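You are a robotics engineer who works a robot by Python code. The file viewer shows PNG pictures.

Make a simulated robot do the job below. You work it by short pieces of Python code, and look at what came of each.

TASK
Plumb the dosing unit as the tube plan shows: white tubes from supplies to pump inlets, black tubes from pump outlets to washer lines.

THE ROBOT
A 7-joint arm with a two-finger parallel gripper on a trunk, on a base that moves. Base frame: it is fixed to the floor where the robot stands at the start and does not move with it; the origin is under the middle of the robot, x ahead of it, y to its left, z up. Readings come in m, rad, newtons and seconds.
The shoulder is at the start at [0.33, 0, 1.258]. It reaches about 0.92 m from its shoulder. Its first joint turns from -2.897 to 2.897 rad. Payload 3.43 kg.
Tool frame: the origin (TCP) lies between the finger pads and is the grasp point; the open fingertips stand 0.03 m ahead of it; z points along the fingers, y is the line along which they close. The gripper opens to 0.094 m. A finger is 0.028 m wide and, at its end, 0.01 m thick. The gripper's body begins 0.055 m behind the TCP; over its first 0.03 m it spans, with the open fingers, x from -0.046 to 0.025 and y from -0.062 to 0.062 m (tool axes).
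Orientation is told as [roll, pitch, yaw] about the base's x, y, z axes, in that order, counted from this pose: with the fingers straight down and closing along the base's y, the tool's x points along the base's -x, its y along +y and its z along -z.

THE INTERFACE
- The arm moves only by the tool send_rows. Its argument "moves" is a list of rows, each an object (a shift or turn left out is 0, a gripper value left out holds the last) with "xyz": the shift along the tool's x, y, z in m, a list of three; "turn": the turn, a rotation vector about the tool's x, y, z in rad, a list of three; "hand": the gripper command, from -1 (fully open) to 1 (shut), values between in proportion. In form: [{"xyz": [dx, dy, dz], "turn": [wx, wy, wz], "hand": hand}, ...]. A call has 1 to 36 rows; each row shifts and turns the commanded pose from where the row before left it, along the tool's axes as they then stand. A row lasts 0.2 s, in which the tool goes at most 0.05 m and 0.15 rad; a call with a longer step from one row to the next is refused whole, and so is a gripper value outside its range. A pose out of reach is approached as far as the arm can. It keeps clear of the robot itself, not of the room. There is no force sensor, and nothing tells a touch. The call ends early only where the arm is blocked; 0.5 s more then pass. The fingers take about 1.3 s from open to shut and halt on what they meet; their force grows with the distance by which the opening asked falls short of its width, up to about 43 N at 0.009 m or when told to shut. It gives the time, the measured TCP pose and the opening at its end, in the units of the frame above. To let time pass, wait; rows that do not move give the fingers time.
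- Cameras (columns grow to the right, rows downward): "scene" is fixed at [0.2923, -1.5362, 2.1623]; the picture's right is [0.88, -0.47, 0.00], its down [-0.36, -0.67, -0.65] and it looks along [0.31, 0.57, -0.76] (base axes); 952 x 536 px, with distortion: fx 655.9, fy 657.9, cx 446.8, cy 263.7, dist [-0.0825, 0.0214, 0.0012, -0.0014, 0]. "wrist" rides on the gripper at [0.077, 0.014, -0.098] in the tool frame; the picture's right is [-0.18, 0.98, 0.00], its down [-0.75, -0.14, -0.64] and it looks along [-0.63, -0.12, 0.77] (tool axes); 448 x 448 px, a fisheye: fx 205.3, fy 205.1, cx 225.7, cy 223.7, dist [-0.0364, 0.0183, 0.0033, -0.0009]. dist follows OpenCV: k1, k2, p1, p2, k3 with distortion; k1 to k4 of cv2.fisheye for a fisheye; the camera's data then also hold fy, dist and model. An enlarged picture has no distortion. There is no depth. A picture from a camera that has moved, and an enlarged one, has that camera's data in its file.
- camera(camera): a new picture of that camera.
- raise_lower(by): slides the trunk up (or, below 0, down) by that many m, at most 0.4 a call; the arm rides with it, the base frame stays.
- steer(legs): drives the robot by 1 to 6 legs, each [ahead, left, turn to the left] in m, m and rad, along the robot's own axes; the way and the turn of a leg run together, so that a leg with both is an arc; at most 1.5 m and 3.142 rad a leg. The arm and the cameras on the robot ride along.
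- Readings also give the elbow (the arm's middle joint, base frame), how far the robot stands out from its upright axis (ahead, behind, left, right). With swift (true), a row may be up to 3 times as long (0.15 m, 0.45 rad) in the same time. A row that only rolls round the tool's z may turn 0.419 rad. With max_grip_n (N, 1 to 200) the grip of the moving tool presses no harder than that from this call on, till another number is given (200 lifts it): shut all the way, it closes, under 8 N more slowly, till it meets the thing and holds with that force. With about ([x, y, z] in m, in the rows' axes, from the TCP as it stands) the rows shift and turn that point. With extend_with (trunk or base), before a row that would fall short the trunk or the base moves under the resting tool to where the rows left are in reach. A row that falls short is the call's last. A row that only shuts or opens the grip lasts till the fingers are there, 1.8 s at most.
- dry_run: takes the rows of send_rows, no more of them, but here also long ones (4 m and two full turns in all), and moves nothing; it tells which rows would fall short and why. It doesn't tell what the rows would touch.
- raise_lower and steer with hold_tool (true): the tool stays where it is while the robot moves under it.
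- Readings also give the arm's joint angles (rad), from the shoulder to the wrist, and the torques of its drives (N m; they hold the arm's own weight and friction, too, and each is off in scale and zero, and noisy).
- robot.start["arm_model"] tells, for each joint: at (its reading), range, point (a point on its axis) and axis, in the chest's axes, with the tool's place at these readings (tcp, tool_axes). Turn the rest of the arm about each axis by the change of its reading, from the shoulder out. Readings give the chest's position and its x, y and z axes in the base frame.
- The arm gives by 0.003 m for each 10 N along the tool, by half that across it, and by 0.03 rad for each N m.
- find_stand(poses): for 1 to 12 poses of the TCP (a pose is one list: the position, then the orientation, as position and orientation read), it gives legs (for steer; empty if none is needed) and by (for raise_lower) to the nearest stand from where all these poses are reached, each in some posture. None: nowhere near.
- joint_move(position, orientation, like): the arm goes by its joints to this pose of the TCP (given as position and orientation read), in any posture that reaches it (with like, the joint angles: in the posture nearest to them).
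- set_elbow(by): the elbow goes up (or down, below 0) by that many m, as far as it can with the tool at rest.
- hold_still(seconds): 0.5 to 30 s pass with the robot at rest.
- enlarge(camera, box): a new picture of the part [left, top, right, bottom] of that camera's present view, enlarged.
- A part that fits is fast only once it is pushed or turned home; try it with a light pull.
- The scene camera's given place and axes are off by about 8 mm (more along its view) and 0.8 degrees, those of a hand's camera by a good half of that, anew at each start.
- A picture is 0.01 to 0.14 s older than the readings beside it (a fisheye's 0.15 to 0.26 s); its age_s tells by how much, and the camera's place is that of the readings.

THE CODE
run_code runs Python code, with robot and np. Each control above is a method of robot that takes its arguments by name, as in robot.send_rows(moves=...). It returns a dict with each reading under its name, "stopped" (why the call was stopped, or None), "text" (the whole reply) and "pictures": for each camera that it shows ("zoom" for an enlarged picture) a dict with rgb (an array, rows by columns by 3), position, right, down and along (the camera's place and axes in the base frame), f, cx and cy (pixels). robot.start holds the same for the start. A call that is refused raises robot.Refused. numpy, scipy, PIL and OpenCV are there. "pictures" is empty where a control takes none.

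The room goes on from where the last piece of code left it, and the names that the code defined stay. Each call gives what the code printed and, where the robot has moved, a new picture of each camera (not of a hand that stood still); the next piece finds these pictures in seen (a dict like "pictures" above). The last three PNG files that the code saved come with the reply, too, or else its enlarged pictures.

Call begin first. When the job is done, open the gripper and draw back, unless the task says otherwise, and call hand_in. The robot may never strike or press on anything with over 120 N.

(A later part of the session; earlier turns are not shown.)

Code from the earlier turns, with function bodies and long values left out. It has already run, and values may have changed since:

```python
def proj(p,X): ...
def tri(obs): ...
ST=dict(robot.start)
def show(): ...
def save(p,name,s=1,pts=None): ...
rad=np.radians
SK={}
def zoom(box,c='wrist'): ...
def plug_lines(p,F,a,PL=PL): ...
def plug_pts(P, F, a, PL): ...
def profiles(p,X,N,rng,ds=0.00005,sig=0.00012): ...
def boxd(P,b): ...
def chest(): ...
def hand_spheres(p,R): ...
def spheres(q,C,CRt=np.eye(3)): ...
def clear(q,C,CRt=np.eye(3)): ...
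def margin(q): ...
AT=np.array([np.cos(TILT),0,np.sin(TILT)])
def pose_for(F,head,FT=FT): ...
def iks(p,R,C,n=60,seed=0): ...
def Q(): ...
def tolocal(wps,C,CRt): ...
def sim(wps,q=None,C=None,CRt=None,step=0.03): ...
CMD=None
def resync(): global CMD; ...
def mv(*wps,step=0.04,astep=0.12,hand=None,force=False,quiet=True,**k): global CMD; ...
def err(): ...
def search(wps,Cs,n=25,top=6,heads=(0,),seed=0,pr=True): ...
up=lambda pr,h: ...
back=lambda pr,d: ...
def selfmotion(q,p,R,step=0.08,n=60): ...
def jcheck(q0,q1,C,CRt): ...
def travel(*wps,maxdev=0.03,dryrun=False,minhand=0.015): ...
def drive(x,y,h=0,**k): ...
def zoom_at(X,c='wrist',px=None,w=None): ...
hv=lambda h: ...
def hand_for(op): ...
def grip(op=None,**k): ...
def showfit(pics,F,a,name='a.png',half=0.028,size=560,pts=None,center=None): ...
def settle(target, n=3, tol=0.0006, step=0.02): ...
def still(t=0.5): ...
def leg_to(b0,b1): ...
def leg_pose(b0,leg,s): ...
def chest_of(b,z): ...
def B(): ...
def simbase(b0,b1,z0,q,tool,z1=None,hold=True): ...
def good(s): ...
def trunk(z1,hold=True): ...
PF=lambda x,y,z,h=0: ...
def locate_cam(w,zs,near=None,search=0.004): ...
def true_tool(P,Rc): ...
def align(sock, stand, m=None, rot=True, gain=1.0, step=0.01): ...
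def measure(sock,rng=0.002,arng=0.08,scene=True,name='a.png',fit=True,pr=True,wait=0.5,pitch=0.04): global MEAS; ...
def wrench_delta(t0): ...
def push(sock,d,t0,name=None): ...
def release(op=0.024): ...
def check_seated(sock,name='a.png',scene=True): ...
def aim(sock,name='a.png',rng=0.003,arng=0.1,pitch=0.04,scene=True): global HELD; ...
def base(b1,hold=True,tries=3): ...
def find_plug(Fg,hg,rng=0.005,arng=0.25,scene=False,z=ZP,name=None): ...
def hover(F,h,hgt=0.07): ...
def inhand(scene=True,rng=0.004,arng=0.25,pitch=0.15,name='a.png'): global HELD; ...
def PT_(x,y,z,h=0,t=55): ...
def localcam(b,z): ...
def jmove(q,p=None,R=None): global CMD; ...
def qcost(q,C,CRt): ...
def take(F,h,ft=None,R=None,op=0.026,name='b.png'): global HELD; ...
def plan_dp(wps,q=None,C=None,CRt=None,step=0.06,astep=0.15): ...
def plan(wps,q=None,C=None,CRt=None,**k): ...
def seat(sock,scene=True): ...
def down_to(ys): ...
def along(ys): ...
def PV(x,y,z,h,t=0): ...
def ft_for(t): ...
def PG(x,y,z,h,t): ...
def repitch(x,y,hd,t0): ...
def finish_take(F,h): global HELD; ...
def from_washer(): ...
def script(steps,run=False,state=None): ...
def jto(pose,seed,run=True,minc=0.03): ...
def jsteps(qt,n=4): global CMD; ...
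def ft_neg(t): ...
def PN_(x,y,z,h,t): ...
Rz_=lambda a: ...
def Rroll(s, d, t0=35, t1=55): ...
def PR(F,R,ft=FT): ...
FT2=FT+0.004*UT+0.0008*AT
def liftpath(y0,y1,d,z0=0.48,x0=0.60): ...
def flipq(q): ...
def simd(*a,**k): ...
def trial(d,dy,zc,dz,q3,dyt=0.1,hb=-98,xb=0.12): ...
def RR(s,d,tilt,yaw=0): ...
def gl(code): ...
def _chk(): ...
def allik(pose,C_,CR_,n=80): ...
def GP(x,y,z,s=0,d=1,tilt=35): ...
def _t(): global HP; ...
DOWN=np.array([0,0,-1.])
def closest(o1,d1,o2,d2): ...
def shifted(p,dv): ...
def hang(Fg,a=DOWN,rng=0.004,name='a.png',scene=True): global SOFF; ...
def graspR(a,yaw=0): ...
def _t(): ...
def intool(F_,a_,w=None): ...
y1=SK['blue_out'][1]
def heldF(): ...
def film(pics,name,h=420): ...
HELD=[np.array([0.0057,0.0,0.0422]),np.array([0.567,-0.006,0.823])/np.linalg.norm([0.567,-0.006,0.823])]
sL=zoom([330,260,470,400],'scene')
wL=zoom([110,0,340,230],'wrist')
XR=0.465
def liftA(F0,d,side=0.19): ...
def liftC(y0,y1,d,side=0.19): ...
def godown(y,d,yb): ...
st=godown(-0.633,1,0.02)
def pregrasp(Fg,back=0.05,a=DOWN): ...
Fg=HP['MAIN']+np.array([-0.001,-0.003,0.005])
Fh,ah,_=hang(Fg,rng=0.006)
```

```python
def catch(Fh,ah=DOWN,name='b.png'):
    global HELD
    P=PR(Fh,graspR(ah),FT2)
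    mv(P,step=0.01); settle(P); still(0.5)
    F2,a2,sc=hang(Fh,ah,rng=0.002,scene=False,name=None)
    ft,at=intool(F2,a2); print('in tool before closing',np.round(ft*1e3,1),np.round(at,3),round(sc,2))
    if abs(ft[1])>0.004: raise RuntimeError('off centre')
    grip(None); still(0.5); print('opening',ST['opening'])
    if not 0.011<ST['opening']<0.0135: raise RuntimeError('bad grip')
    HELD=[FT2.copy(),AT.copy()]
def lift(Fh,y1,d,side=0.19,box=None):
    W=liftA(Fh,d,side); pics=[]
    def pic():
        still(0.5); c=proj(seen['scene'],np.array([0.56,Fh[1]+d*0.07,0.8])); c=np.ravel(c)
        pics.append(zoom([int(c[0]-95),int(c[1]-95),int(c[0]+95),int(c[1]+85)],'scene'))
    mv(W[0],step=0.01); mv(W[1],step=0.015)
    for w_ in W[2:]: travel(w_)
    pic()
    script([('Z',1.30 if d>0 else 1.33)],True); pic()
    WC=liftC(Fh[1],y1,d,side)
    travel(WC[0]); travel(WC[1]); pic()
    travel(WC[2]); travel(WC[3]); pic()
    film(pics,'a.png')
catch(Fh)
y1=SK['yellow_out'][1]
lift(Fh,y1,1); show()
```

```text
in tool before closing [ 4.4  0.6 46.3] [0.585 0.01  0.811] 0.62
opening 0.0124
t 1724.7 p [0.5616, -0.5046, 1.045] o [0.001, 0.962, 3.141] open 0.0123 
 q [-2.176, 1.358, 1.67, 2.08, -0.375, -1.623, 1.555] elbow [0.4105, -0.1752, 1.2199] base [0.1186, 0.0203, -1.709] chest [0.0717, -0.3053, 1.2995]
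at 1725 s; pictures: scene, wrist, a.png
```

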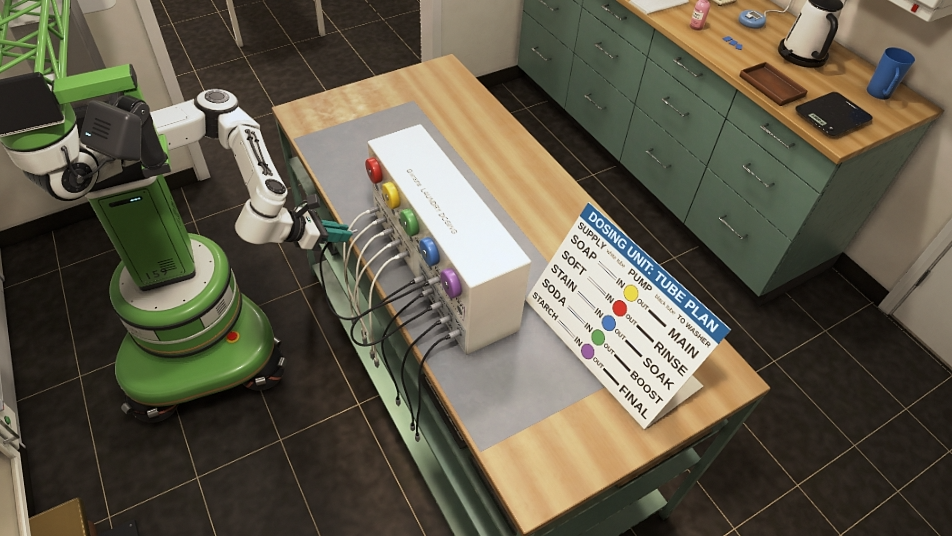

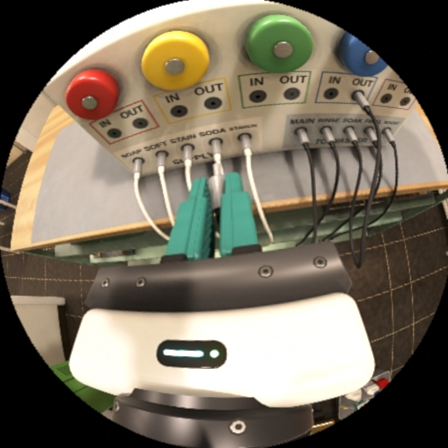

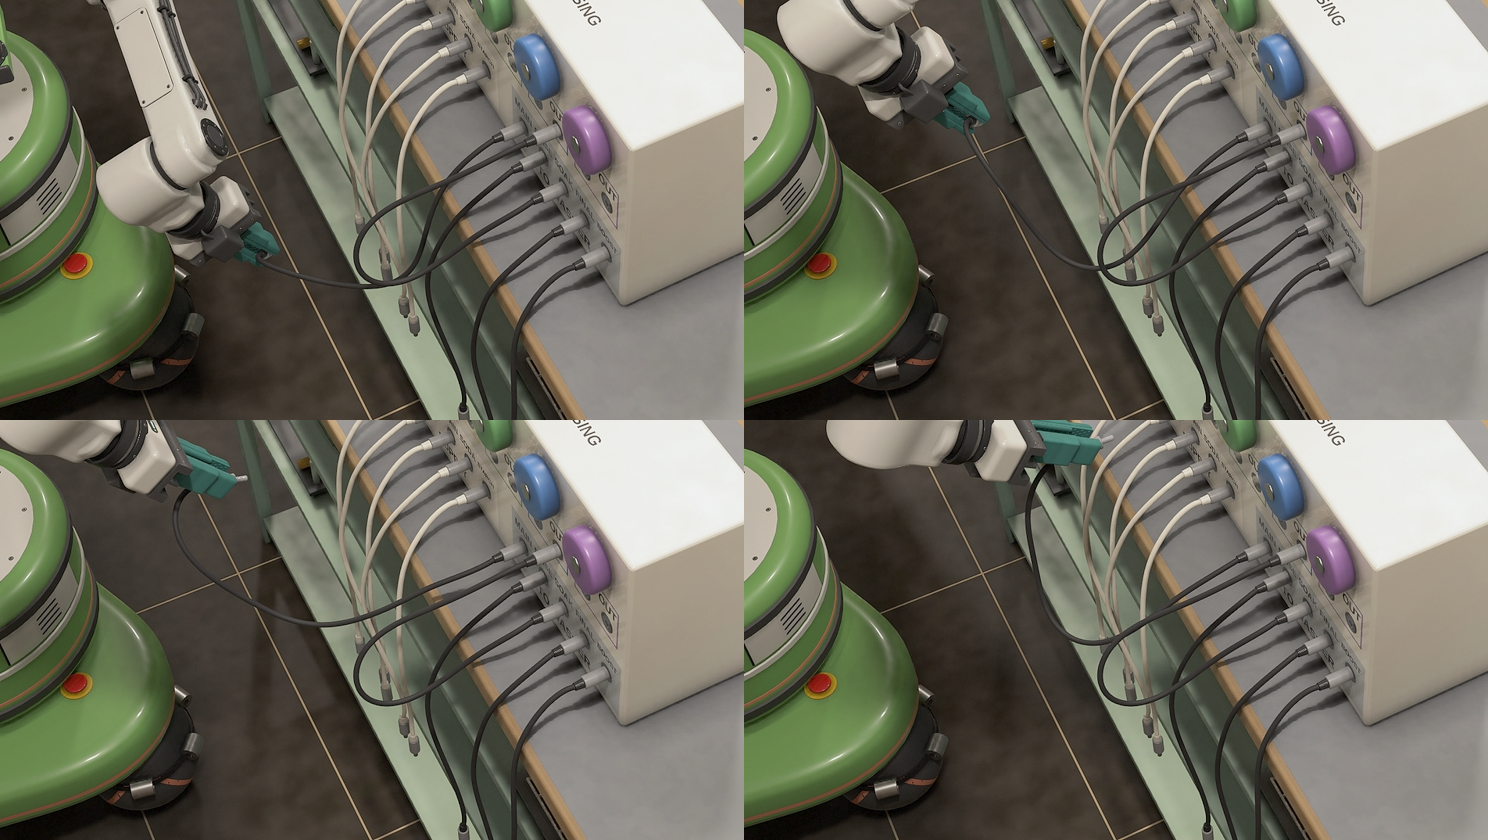

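```python
def aim2(sock,scene=True):
    global HELD
    y=SK[sock][1]; H=[]
    mv(GP(0.66,y,1.003,1,1,55),GP(0.684,y,SK[sock][2],1,1,55),step=0.012)
    m=measure(sock,rng=0.004,arng=0.12,pitch=0.1,name=None,scene=scene); H.append(np.r_[HELD[0],HELD[1]])
    for stand in (0.018,0.012,0.006):
        align(sock,stand)
        m=measure(sock,rng=0.002,arng=0.06,pitch=0.04,name='a.png' if stand<0.01 else None,scene=scene); H.append(np.r_[HELD[0],HELD[1]])
    h=np.median(H,0); HELD=[h[:3],h[3:]/np.linalg.norm(h[3:])]
    print('HELD',np.round(h[:3]*1e3,1),np.round(HELD[1],3),'corner behind front mm',round(float((HELD[0]-[0.014,0,0.0315])@HELD[1])*1e3,1))
aim2('yellow_out')
```

```text
rings 10 0.23 corr [-1.4 -0.2  0.8] | tip-sock [-28.4    0.83   1.32] axis [ 1.     0.012 -0.019] sc 0.49 | held [ 5.9  0.  41.8] [ 0.557 -0.012  0.831]
rings 11 0.81 corr [-0.7 -0.2 -0.6] | tip-sock [-17.88  -1.85  -1.12] axis [ 1.    -0.005  0.002] sc 0.51 | held [ 5.9  0.1 41.7] [ 0.561 -0.007  0.828]
rings 10 0.33 corr [-1.1  0.2  0.7] | tip-sock [-13.16   0.28   0.59] axis [ 1.    -0.005  0.003] sc 0.5 | held [ 5.9  0.1 41.7] [ 0.562 -0.007  0.827]
rings 8 0.35 corr [-0.5  0.3  0.4] | tip-sock [-5.94 -0.54  0.74] axis [1.    0.004 0.007] sc 0.53 | held [ 6.1  0.2 41.6] [ 0.566 -0.007  0.825]
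HELD [ 5.4  0.  42.1] [0.574 0.    0.819] corner behind front mm 3.7
at 1731 s; pictures: scene, wrist, a.png
```

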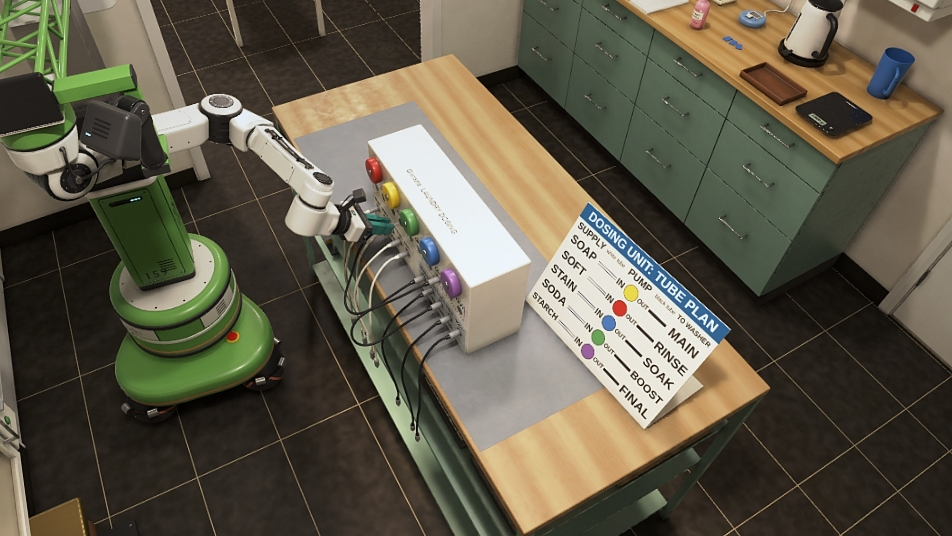

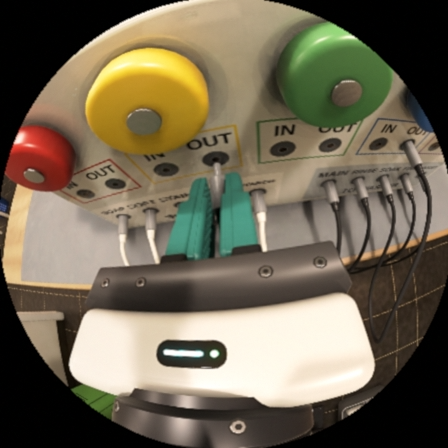

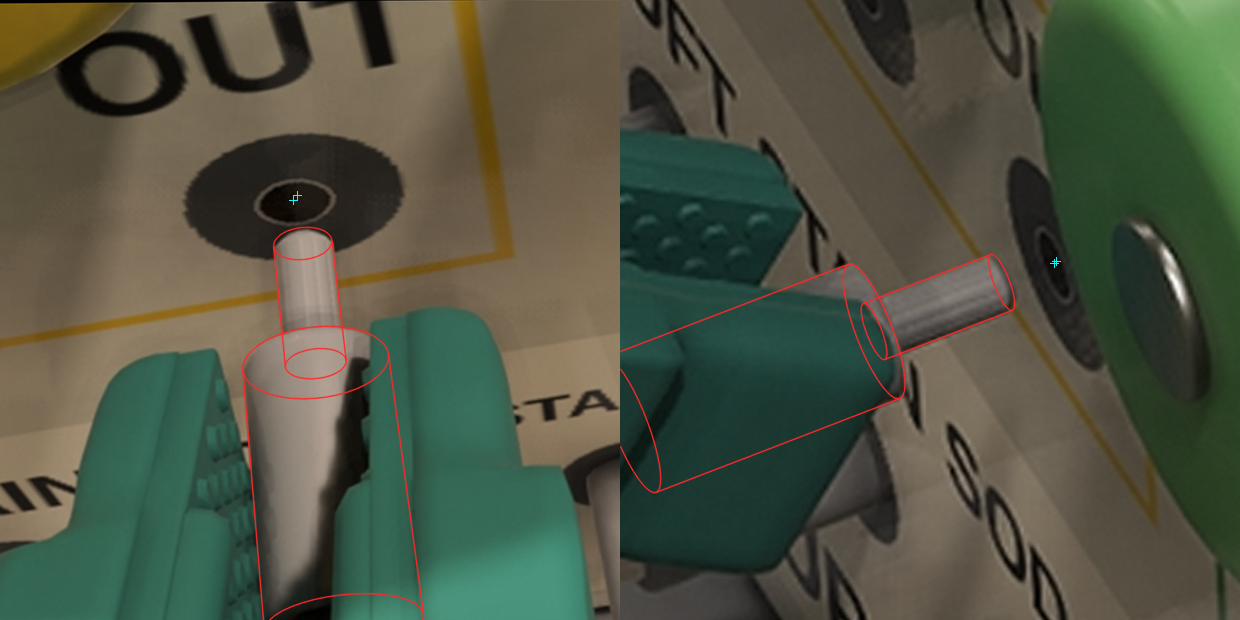

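```python
print(MEAS['held'])
def aim2(sock,scene=True):
    global HELD
    y=SK[sock][1]; H=[]
    def keep():
        global HELD
        H.append(np.r_[MEAS['held'][0],MEAS['held'][1]]); h=np.median(H,0); HELD=[h[:3],h[3:]/np.linalg.norm(h[3:])]
    mv(GP(0.66,y,1.003,1,1,55),GP(0.684,y,SK[sock][2],1,1,55),step=0.012)
    measure(sock,rng=0.004,arng=0.12,pitch=0.1,name=None,scene=scene); keep()
    for stand in (0.018,0.012,0.006):
        align(sock,stand)
        measure(sock,rng=0.002,arng=0.06,pitch=0.04,name='a.png' if stand<0.01 else None,scene=scene); keep()
    print('HELD',np.round(HELD[0]*1e3,1),np.round(HELD[1],3),'corner behind front mm',round(float((HELD[0]-[0.014,0,0.0315])@HELD[1])*1e3,1))
HELD=[np.array([0.0059,0.0001,0.0417]),np.array([0.562,-0.007,0.827])/np.linalg.norm([0.562,-0.007,0.827])]
seat('yellow_out'); show()
```

```text
[array([0.0061, 0.0002, 0.0416]), array([ 0.5656, -0.0074,  0.8247])]
aimed [-2.59  0.24 -0.29] [ 1.     0.004 -0.009] 1
-0.1/-0N 1.9/0N 2.0/1N 6.4/3N 8.0/8N 8.7/12N 9.3/12N 12.2/12N 13.6/12N 13.6/17N 13.6/2N 13.6/-4N
depth 13.6, after pull 13.6 OK side [ 0.1 -0.3]
yellow_out rings 8 body front - socket, mm [0.01 0.05 0.01] axis [ 1.    -0.006  0.006] 0.65
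t 1751.7 p [0.6508, -0.5042, 1.0656] o [-0.009, 0.966, 3.126] open 0.0235 
 q [-2.157, 1.415, 1.614, 1.819, -0.452, -1.405, 1.688] elbow [0.4171, -0.18, 1.2423] base [0.1186, 0.0203, -1.709] chest [0.0721, -0.3055, 1.3003]
at 1752 s; pictures: scene, wrist, b.png
```

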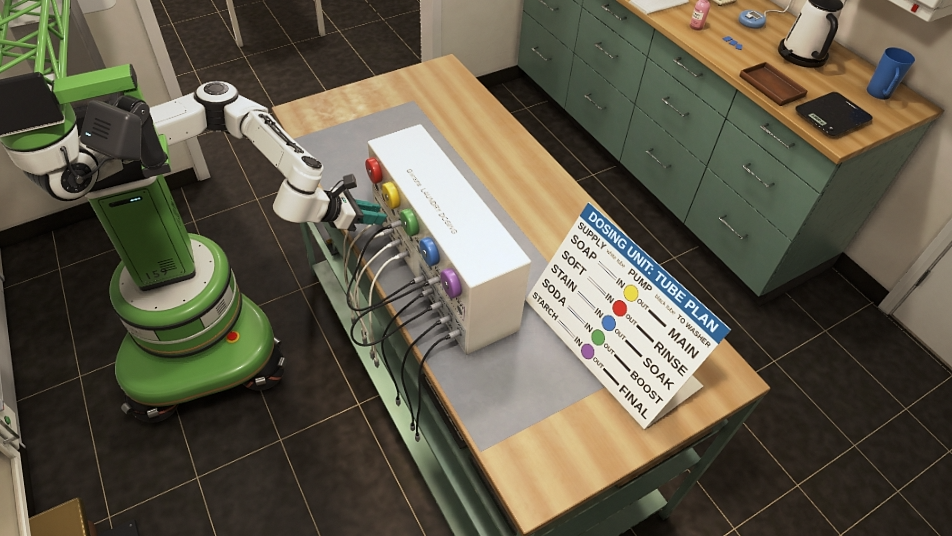

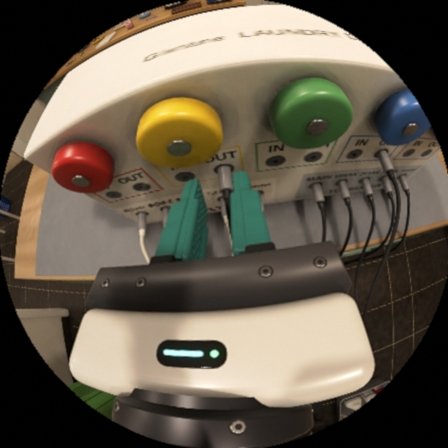

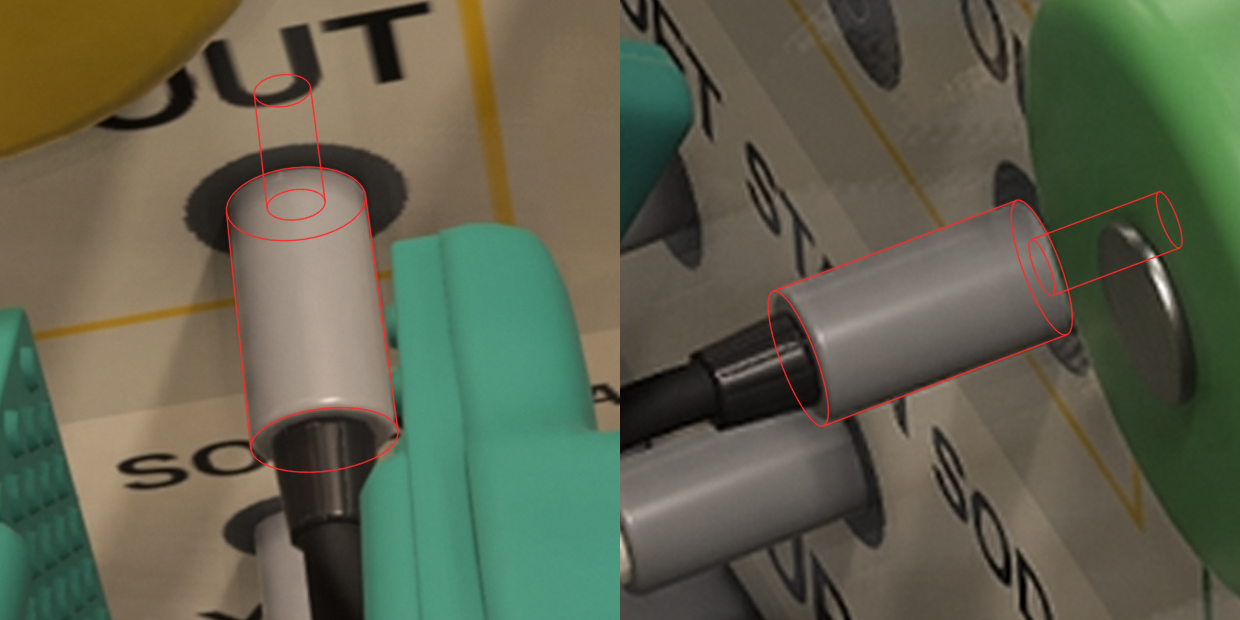

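```python
def retreat():
    p_,R_=CMD; y=p_[1]
    mv(GP(0.60,y,1.075,1,1,50),GP(0.50,y,1.05,1,1,40))
retreat()
def cyc(F0,sock,d,side=0.19):
    y1=SK[sock][1]
    return [('m',GP(*F0)),('t',*liftA(F0,d,side)),('Z',1.30 if d>0 else 1.33),('t',*liftC(F0[1],y1,d,side)),('m',GP(0.726,y1,0.9965,1,1,55))]
Fg=HP['RINSE']+np.array([-0.002,-0.003,0.004])
st=godown(Fg[1],1,0.02)[1:]
_=script(st+cyc(Fg,'red_out',1))
```

```text
t  {'ok': True, 'margin': 0.259, 'arm': 0.226, 'hand': 0.18, 'jump': 0, 'q': array([-1.62,  1.26,  1.82,  1.54, -0.77, -1.42, -1.81])}
Z  {'ok': True, 'margin': 0.585, 'arm': 0.152, 'hand': 0.156, 'jump': 0.0, 'bx': (np.float64(0.12), np.float64(0.12)), 'q': array([-1.62,  1.26,  1.82,  1.54, -0.77, -1.42, -1.81])}
t  {'ok': True, 'margin': 0.601, 'arm': 0.137, 'hand': 0.115, 'jump': 0, 'q': array([-1.63,  1.06,  1.71,  1.36, -0.46, -1.36, -1.67])}
m  {'ok': np.True_, 'margin': 0.643, 'arm': 0.049, 'hand': 0.027, 'jump': 0.18, 'q': array([-1.46,  1.  ,  1.6 ,  0.79, -0.49, -0.99, -1.46])}
t  {'ok': True, 'margin': 0.497, 'arm': 0.049, 'hand': 0.027, 'jump': 0, 'q': array([-2.16,  1.33,  1.92,  2.07, -0.7 , -1.47, -0.19])}
Z  {'ok': True, 'margin': 0.497, 'arm': 0.166, 'hand': 0.148, 'jump': 0.0, 'bx': (np.float64(0.12), np.float64(0.12)), 'q': array([-2.16,  1.33,  1.92,  2.07, -0.7 , -1.47, -0.19])}
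t  {'ok': True, 'margin': 0.245, 'arm': 0.228, 'hand': 0.166, 'jump': 0, 'q': array([-2.49,  1.36,  1.71,  2.22, -0.37, -1.48,  1.66])}
m  {'ok': np.True_, 'margin': 0.345, 'arm': 0.1, 'hand': 0.041, 'jump': 0.1, 'q': array([-2.37,  1.35,  1.68,  1.76, -0.4 , -1.17,  1.79])}
at 1753 s; pictures: scene, wrist
```

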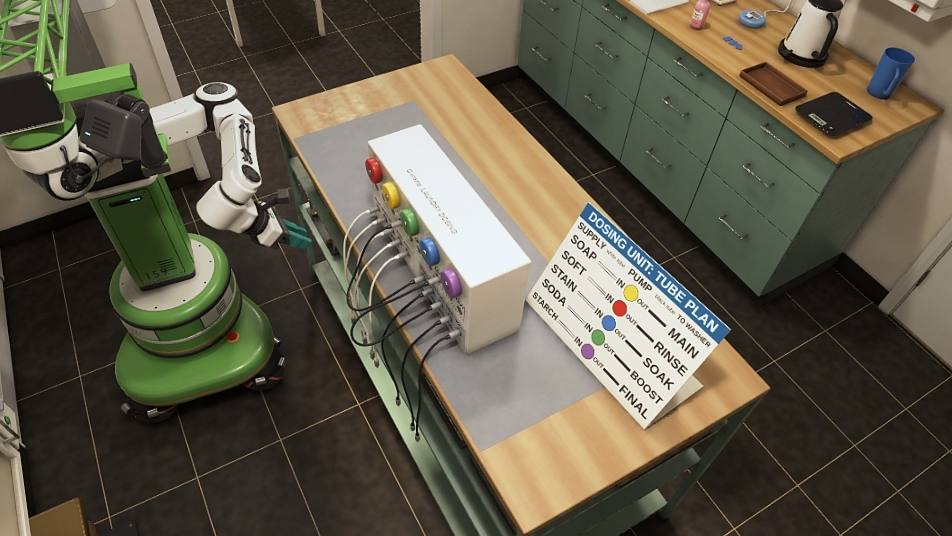

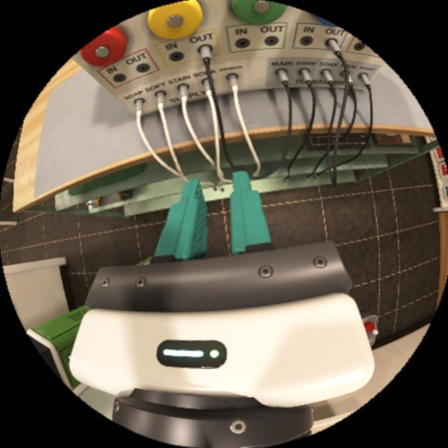

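```python
script(st,True)
grip(0.027)
pregrasp(Fg)
Fh,ah,_=hang(Fg,rng=0.006)
```

```text
wrist only [ 0.6066 -0.6775  0.46  ] 0.66 scene sc 0.59 gap mm [0.1 0.2 0.1] -> F [ 0.6081 -0.6776  0.459 ] a [-0.03   0.009 -1.   ] 0.59
at 1766 s; pictures: scene, wrist, a.png
```

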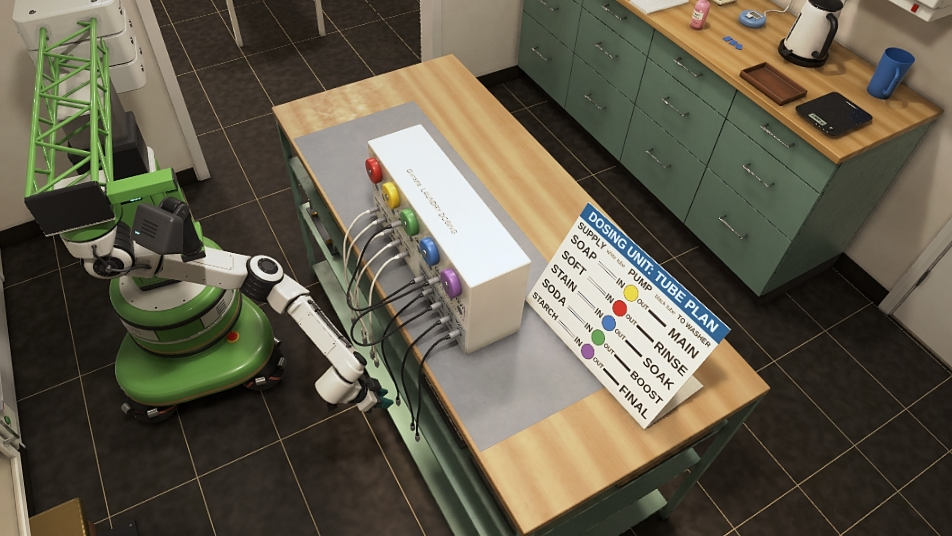

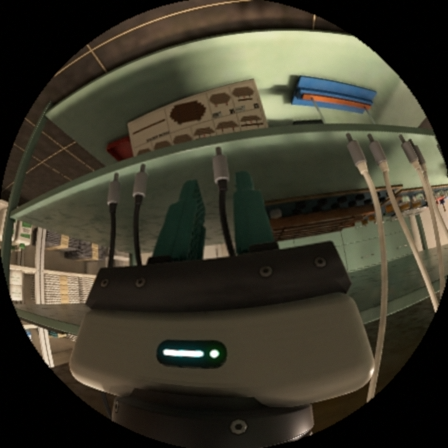

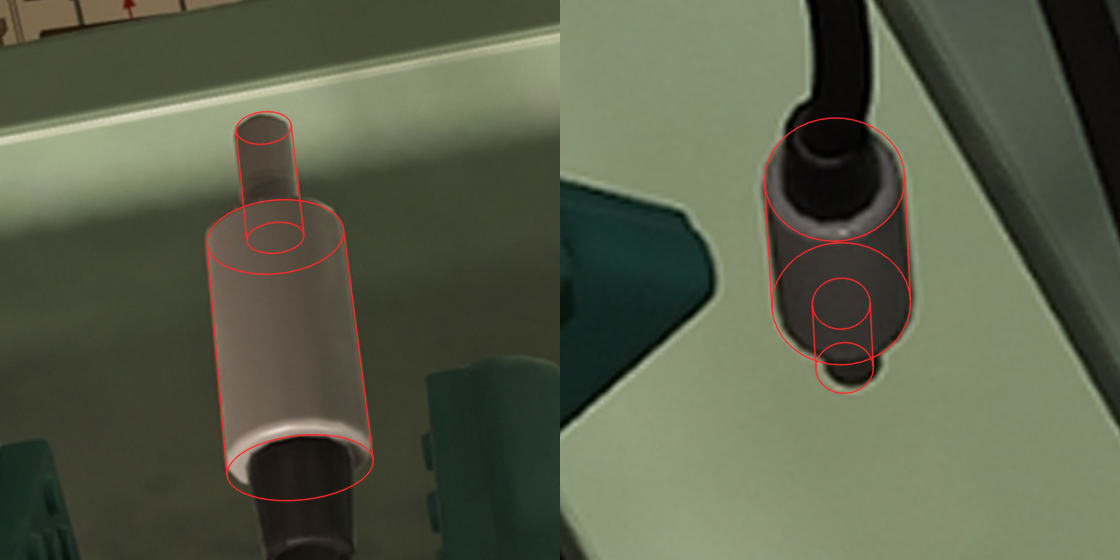

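```python
catch(Fh)
y1=SK['red_out'][1]
lift(Fh,y1,1); show()
```

```text
in tool before closing [ 4.5 -1.3 41.9] [0.573 0.009 0.82 ] 0.59
opening 0.0125
t 1788.7 p [0.5622, -0.4068, 1.0458] o [-0.002, 0.955, -3.142] open 0.0125 
 q [-2.47, 1.41, 1.733, 2.21, -0.391, -1.468, 1.604] elbow [0.3606, -0.0803, 1.2338] base [0.1186, 0.0204, -1.709] chest [0.0724, -0.3063, 1.3005]
at 1789 s; pictures: scene, wrist, a.png
```

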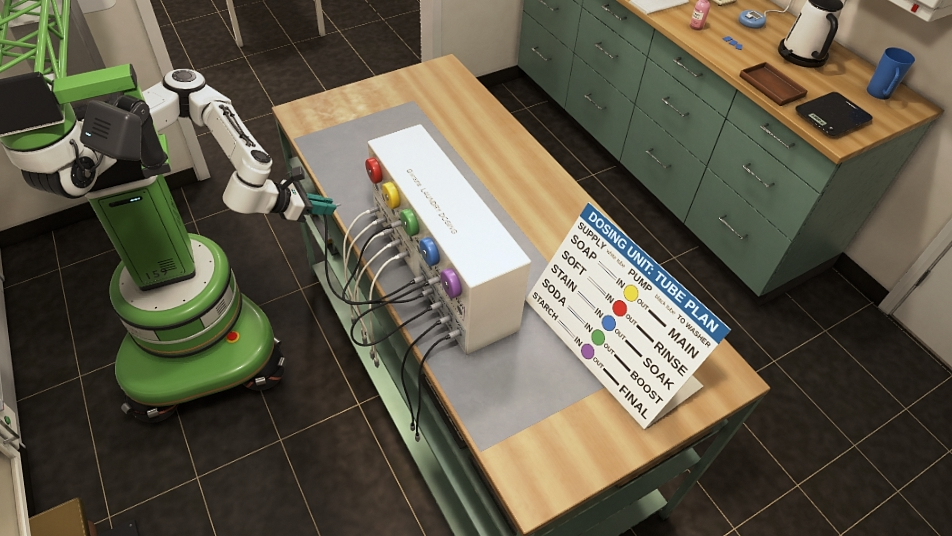

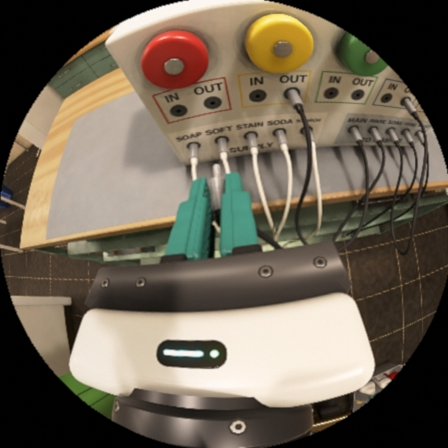

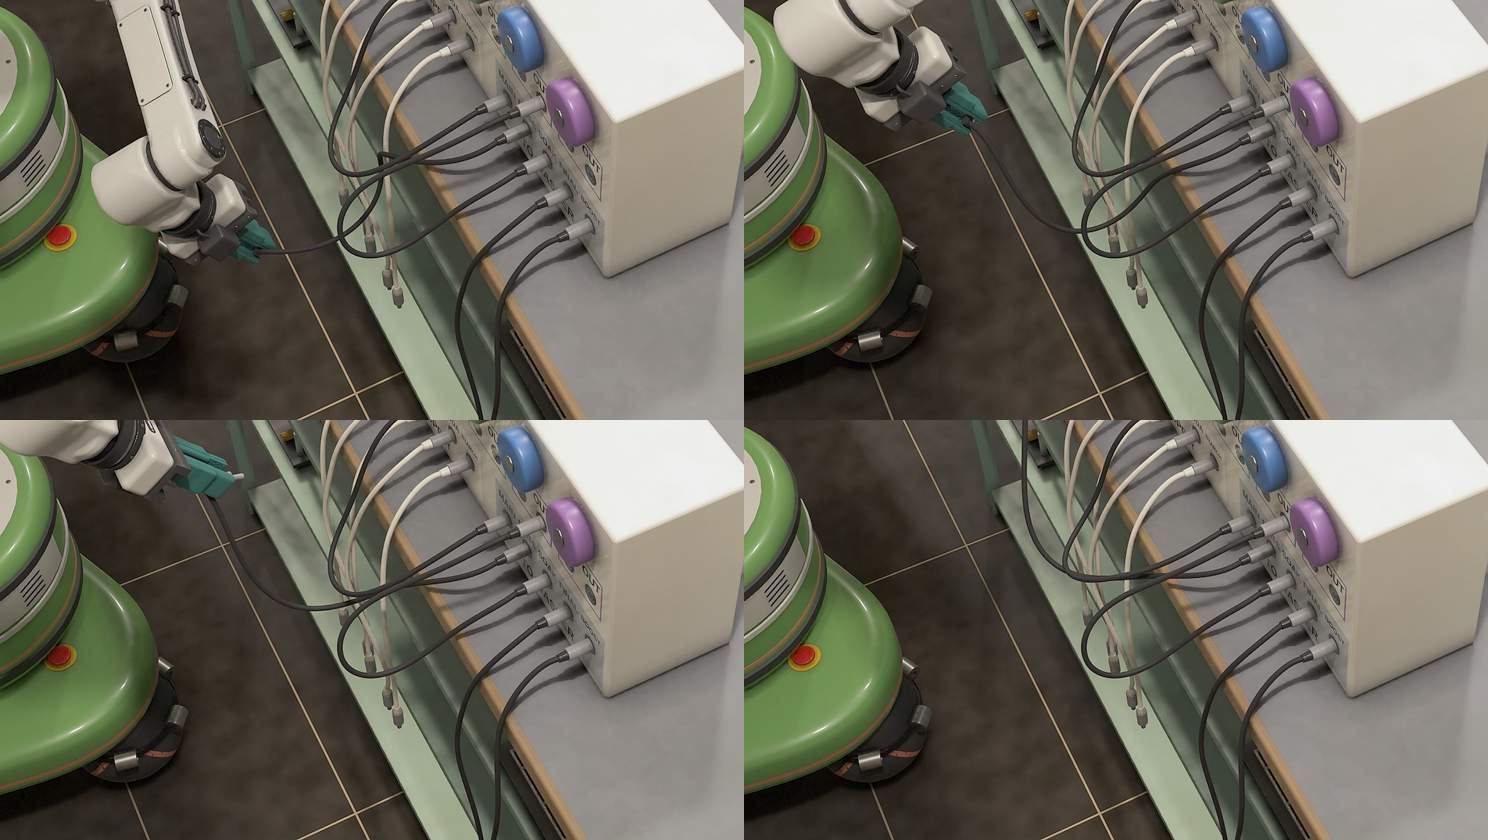

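```python
aim2('red_out')
```

```text
rings 7 0.78 corr [ 0.2 -1.4 -0.1] | tip-sock [-30.09  -1.27   1.28] axis [ 1.     0.012 -0.012] sc 0.49 | held [ 6.   0.2 39.3] [ 0.563 -0.009  0.826]
rings 6 0.24 corr [-1.  -0.2  0.1] | tip-sock [-19.4   -0.09  -0.19] axis [ 1.    -0.003  0.006] sc 0.47 | held [ 6.   0.1 39.9] [ 0.57  -0.007  0.822]
rings 6 0.33 corr [-1.1 -0.6  0.4] | tip-sock [-11.54   0.02   0.23] axis [ 1.    -0.001 -0.002] sc 0.5 | held [ 6.1  0.2 39.2] [ 0.563 -0.009  0.826]
rings 6 0.22 corr [-1.8 -0.5  0.9] | tip-sock [-6.42  0.46 -0.45] axis [ 1.    -0.003  0.001] sc 0.52 | held [ 6.1  0.2 39.5] [ 0.565 -0.007  0.825]
HELD [ 6.   0.2 39.4] [ 0.564 -0.008  0.826] corner behind front mm 2.0
at 1795 s; pictures: scene, wrist, a.png
```

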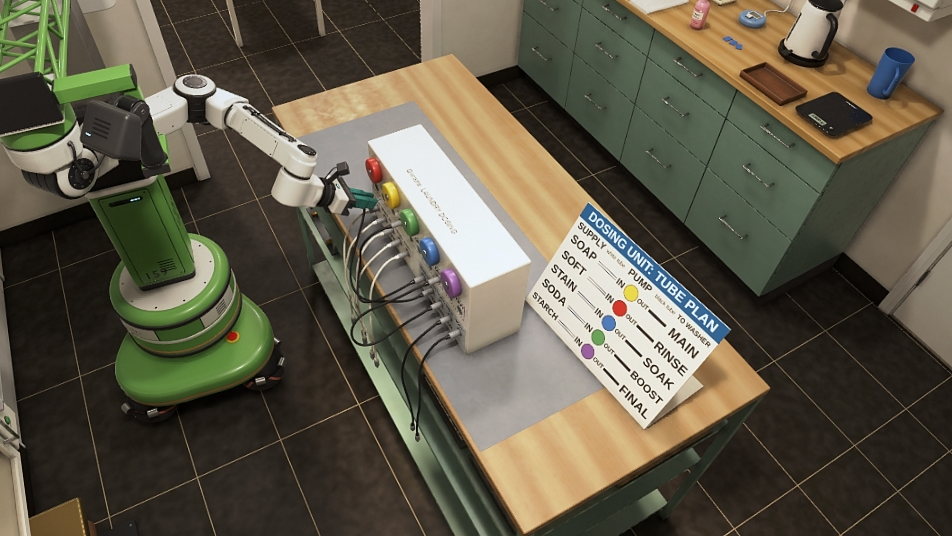

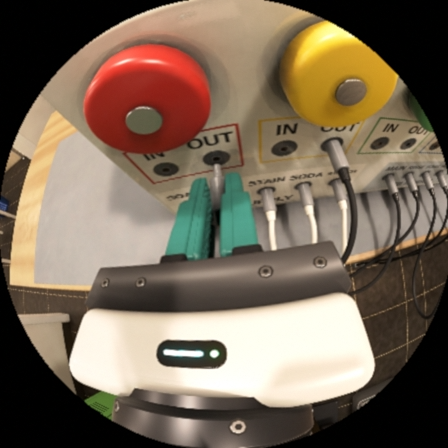

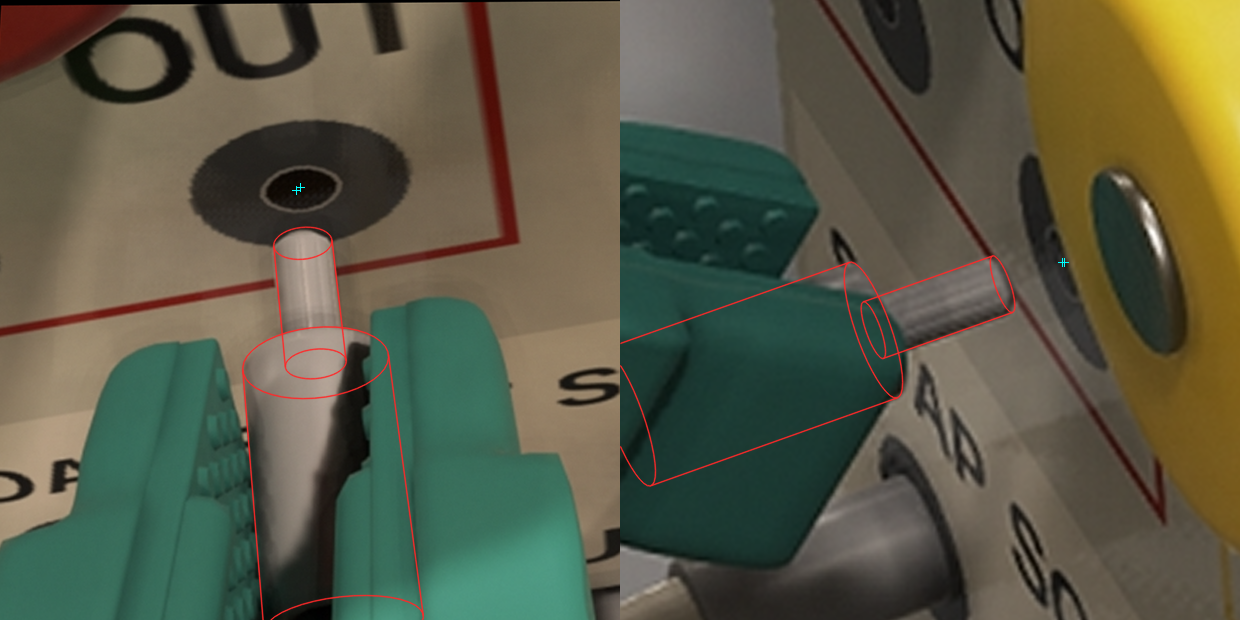

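```python
seat('red_out'); show()
```

```text
aimed [-2.87  0.01 -0.35] [ 1.     0.006 -0.002] 0
-0.9/0N 1.4/1N 2.6/2N 7.0/5N 7.2/7N 7.9/10N 8.6/12N 9.2/15N 13.3/13N 13.5/17N 13.5/21N 13.5/4N 13.5/-2N
depth 13.5, after pull 13.5 OK side [-0.1  0.1]
red_out rings 6 body front - socket, mm [ 0.1  -0.06  0.03] axis [ 1.    -0.    -0.003] 0.6
t 1814.7 p [0.6534, -0.4063, 1.0647] o [0.001, 0.965, 3.137] open 0.0234 
 q [-2.409, 1.477, 1.672, 1.927, -0.494, -1.257, 1.717] elbow [0.379, -0.0969, 1.2575] base [0.1186, 0.0203, -1.709] chest [0.0721, -0.3052, 1.2972]
at 1815 s; pictures: scene, wrist, b.png
```

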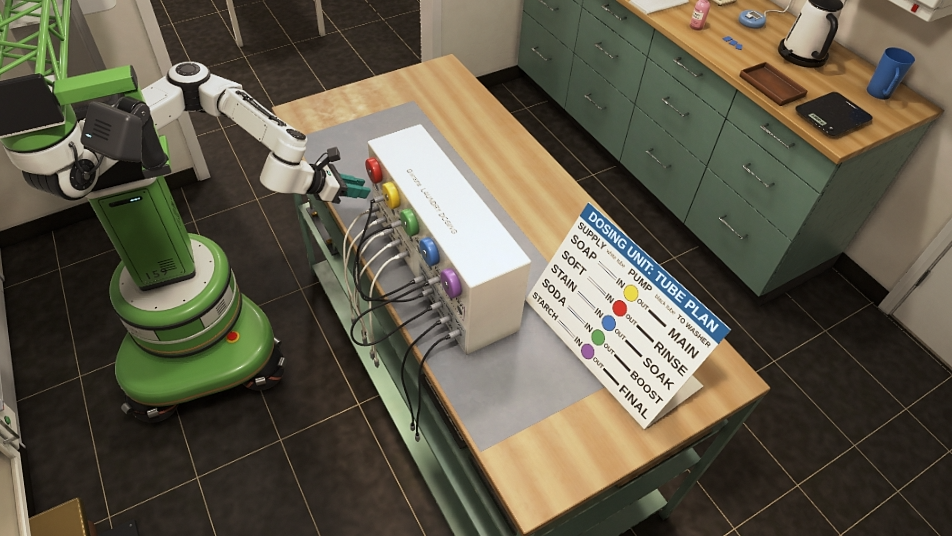

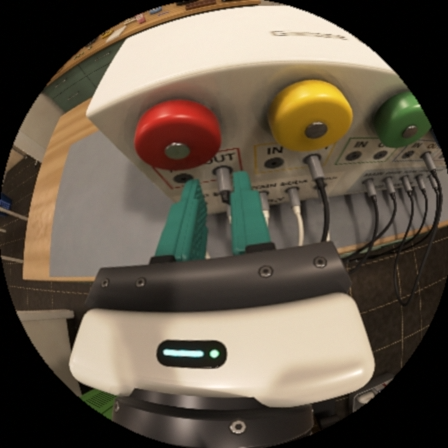

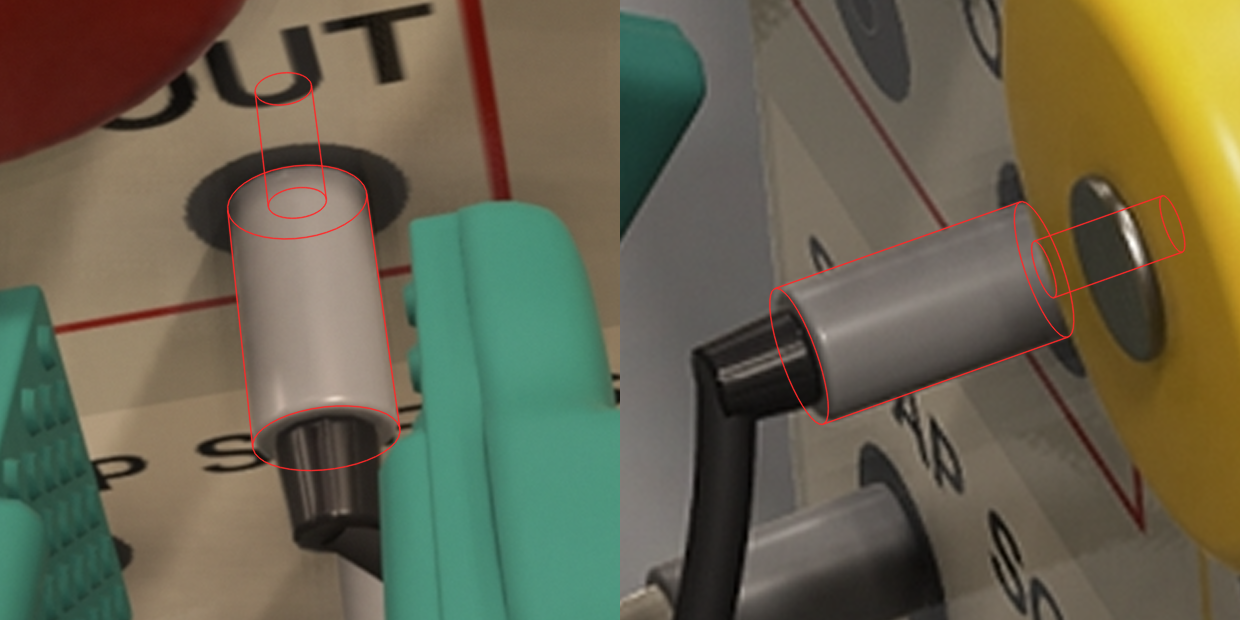

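```python
retreat(); still(0.5)
save(zoom([320,180,470,360],'scene'),'b.png',1)
Fg=HP['BOOST']+np.array([-0.002,-0.002,0.004])
st=godown(Fg[1],1,-0.14)
st=[('t',GP(XR,-0.55,1.03,1,1,37))]+st
_=script(st+cyc(Fg,'green_out',1))
```

```text
t  {'ok': True, 'margin': 0.211, 'arm': 0.264, 'hand': 0.233, 'jump': 0, 'q': array([-1.96,  1.57,  1.65,  2.18, -0.92, -1.73,  1.24])}
r  {'ok': True, 'margin': 0.278, 'arm': 0.25, 'hand': 0.252, 'jump': 0.0, 'bx': (np.float64(0.12), np.float64(0.12)), 'q': array([-1.96,  1.57,  1.65,  2.18, -0.92, -1.73,  1.24])}
t  {'ok': True, 'margin': 0.29, 'arm': 0.217, 'hand': 0.18, 'jump': 0, 'q': array([-1.72,  1.3 ,  1.85,  1.68, -0.78, -1.44, -1.83])}
Z  {'ok': True, 'margin': 0.563, 'arm': 0.147, 'hand': 0.156, 'jump': 0.0, 'bx': (np.float64(0.12), np.float64(0.12)), 'q': array([-1.72,  1.3 ,  1.85,  1.68, -0.78, -1.44, -1.83])}
t  {'ok': True, 'margin': 0.583, 'arm': 0.136, 'hand': 0.115, 'jump': 0, 'q': array([-1.76,  1.03,  1.73,  1.48, -0.41, -1.39, -1.64])}
m  {'ok': np.True_, 'margin': 0.614, 'arm': 0.05, 'hand': 0.028, 'jump': 0.16, 'q': array([-1.62,  0.98,  1.64,  0.96, -0.43, -1.04, -1.47])}
t  {'ok': True, 'margin': 0.435, 'arm': 0.05, 'hand': 0.028, 'jump': 0, 'q': array([-2.27,  1.35,  1.95,  2.13, -0.69, -1.44, -0.16])}
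Z  {'ok': True, 'margin': 0.435, 'arm': 0.168, 'hand': 0.148, 'jump': 0.0, 'bx': (np.float64(0.12), np.float64(0.12)), 'q': array([-2.27,  1.35,  1.95,  2.13, -0.69, -1.44, -0.16])}
t  {'ok': True, 'margin': 0.244, 'arm': 0.228, 'hand': 0.166, 'jump': 0, 'q': array([-2.38,  1.35,  1.69,  2.18, -0.36, -1.55,  1.62])}
m  {'ok': np.True_, 'margin': 0.383, 'arm': 0.1, 'hand': 0.041, 'jump': 0.1, 'q': array([-2.28,  1.34,  1.66,  1.73, -0.39, -1.22,  1.76])}
at 1817 s; pictures: scene, wrist, b.png
```

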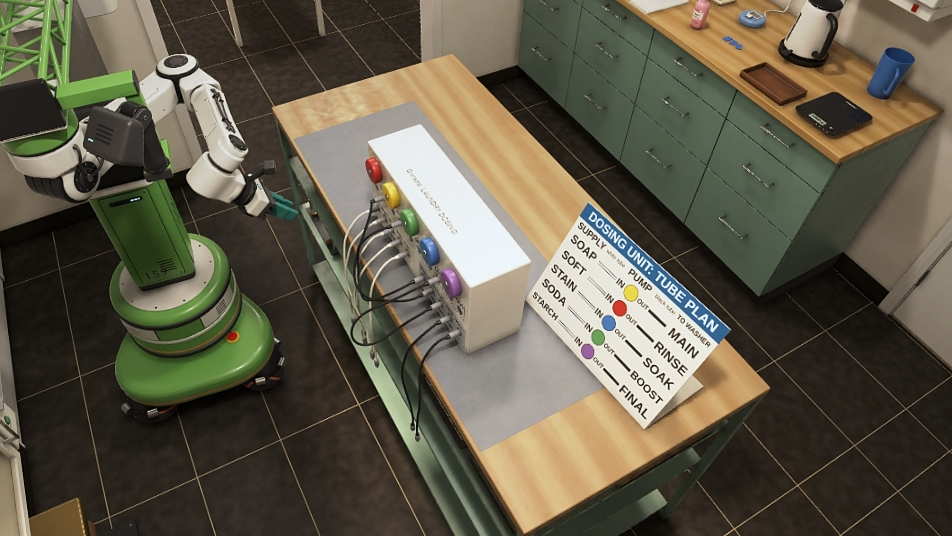

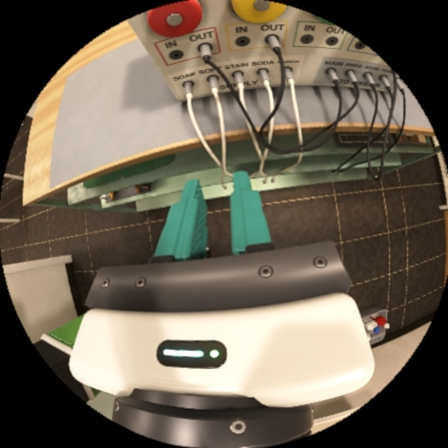

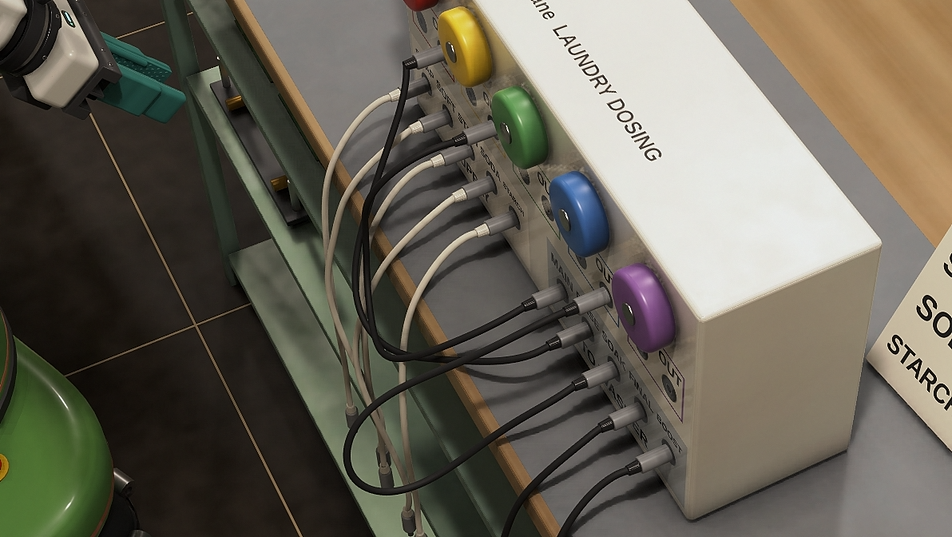

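```python
X=np.array([0.67,-0.44,0.96])
save(zoom_at(X,'scene',w=0.3),'a.png',1)
save(zoom([170,20,330,170],'wrist'),'b.png',2)
```

```text
at 1817 s; pictures: a.png, b.png
```

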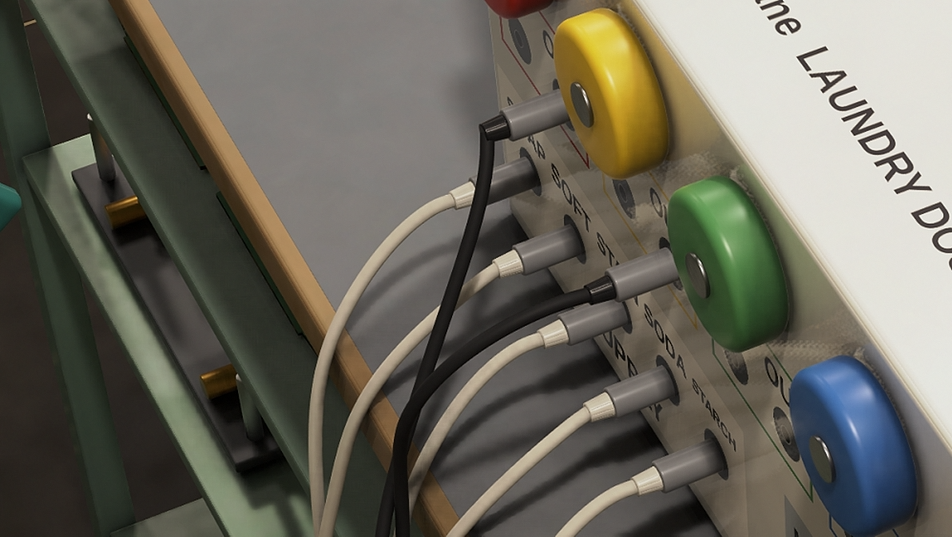

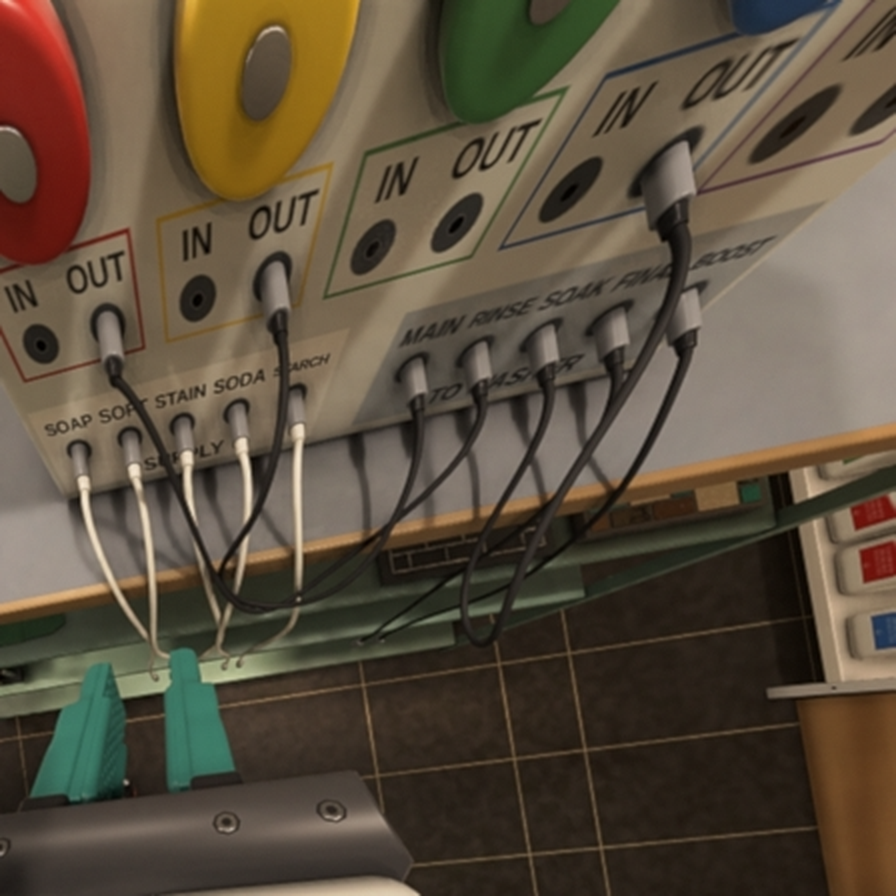

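```python
script(st,True)
grip(0.027)
pregrasp(Fg)
Fh,ah,_=hang(Fg,rng=0.006)
```

```text
wrist only [ 0.6059 -0.8032  0.4606] 0.66 scene sc 0.52 gap mm [-0.2 -0.4 -0.2] -> F [ 0.6074 -0.8032  0.4595] a [-0.031  0.007 -0.999] 0.56
at 1833 s; pictures: scene, wrist, a.png
```

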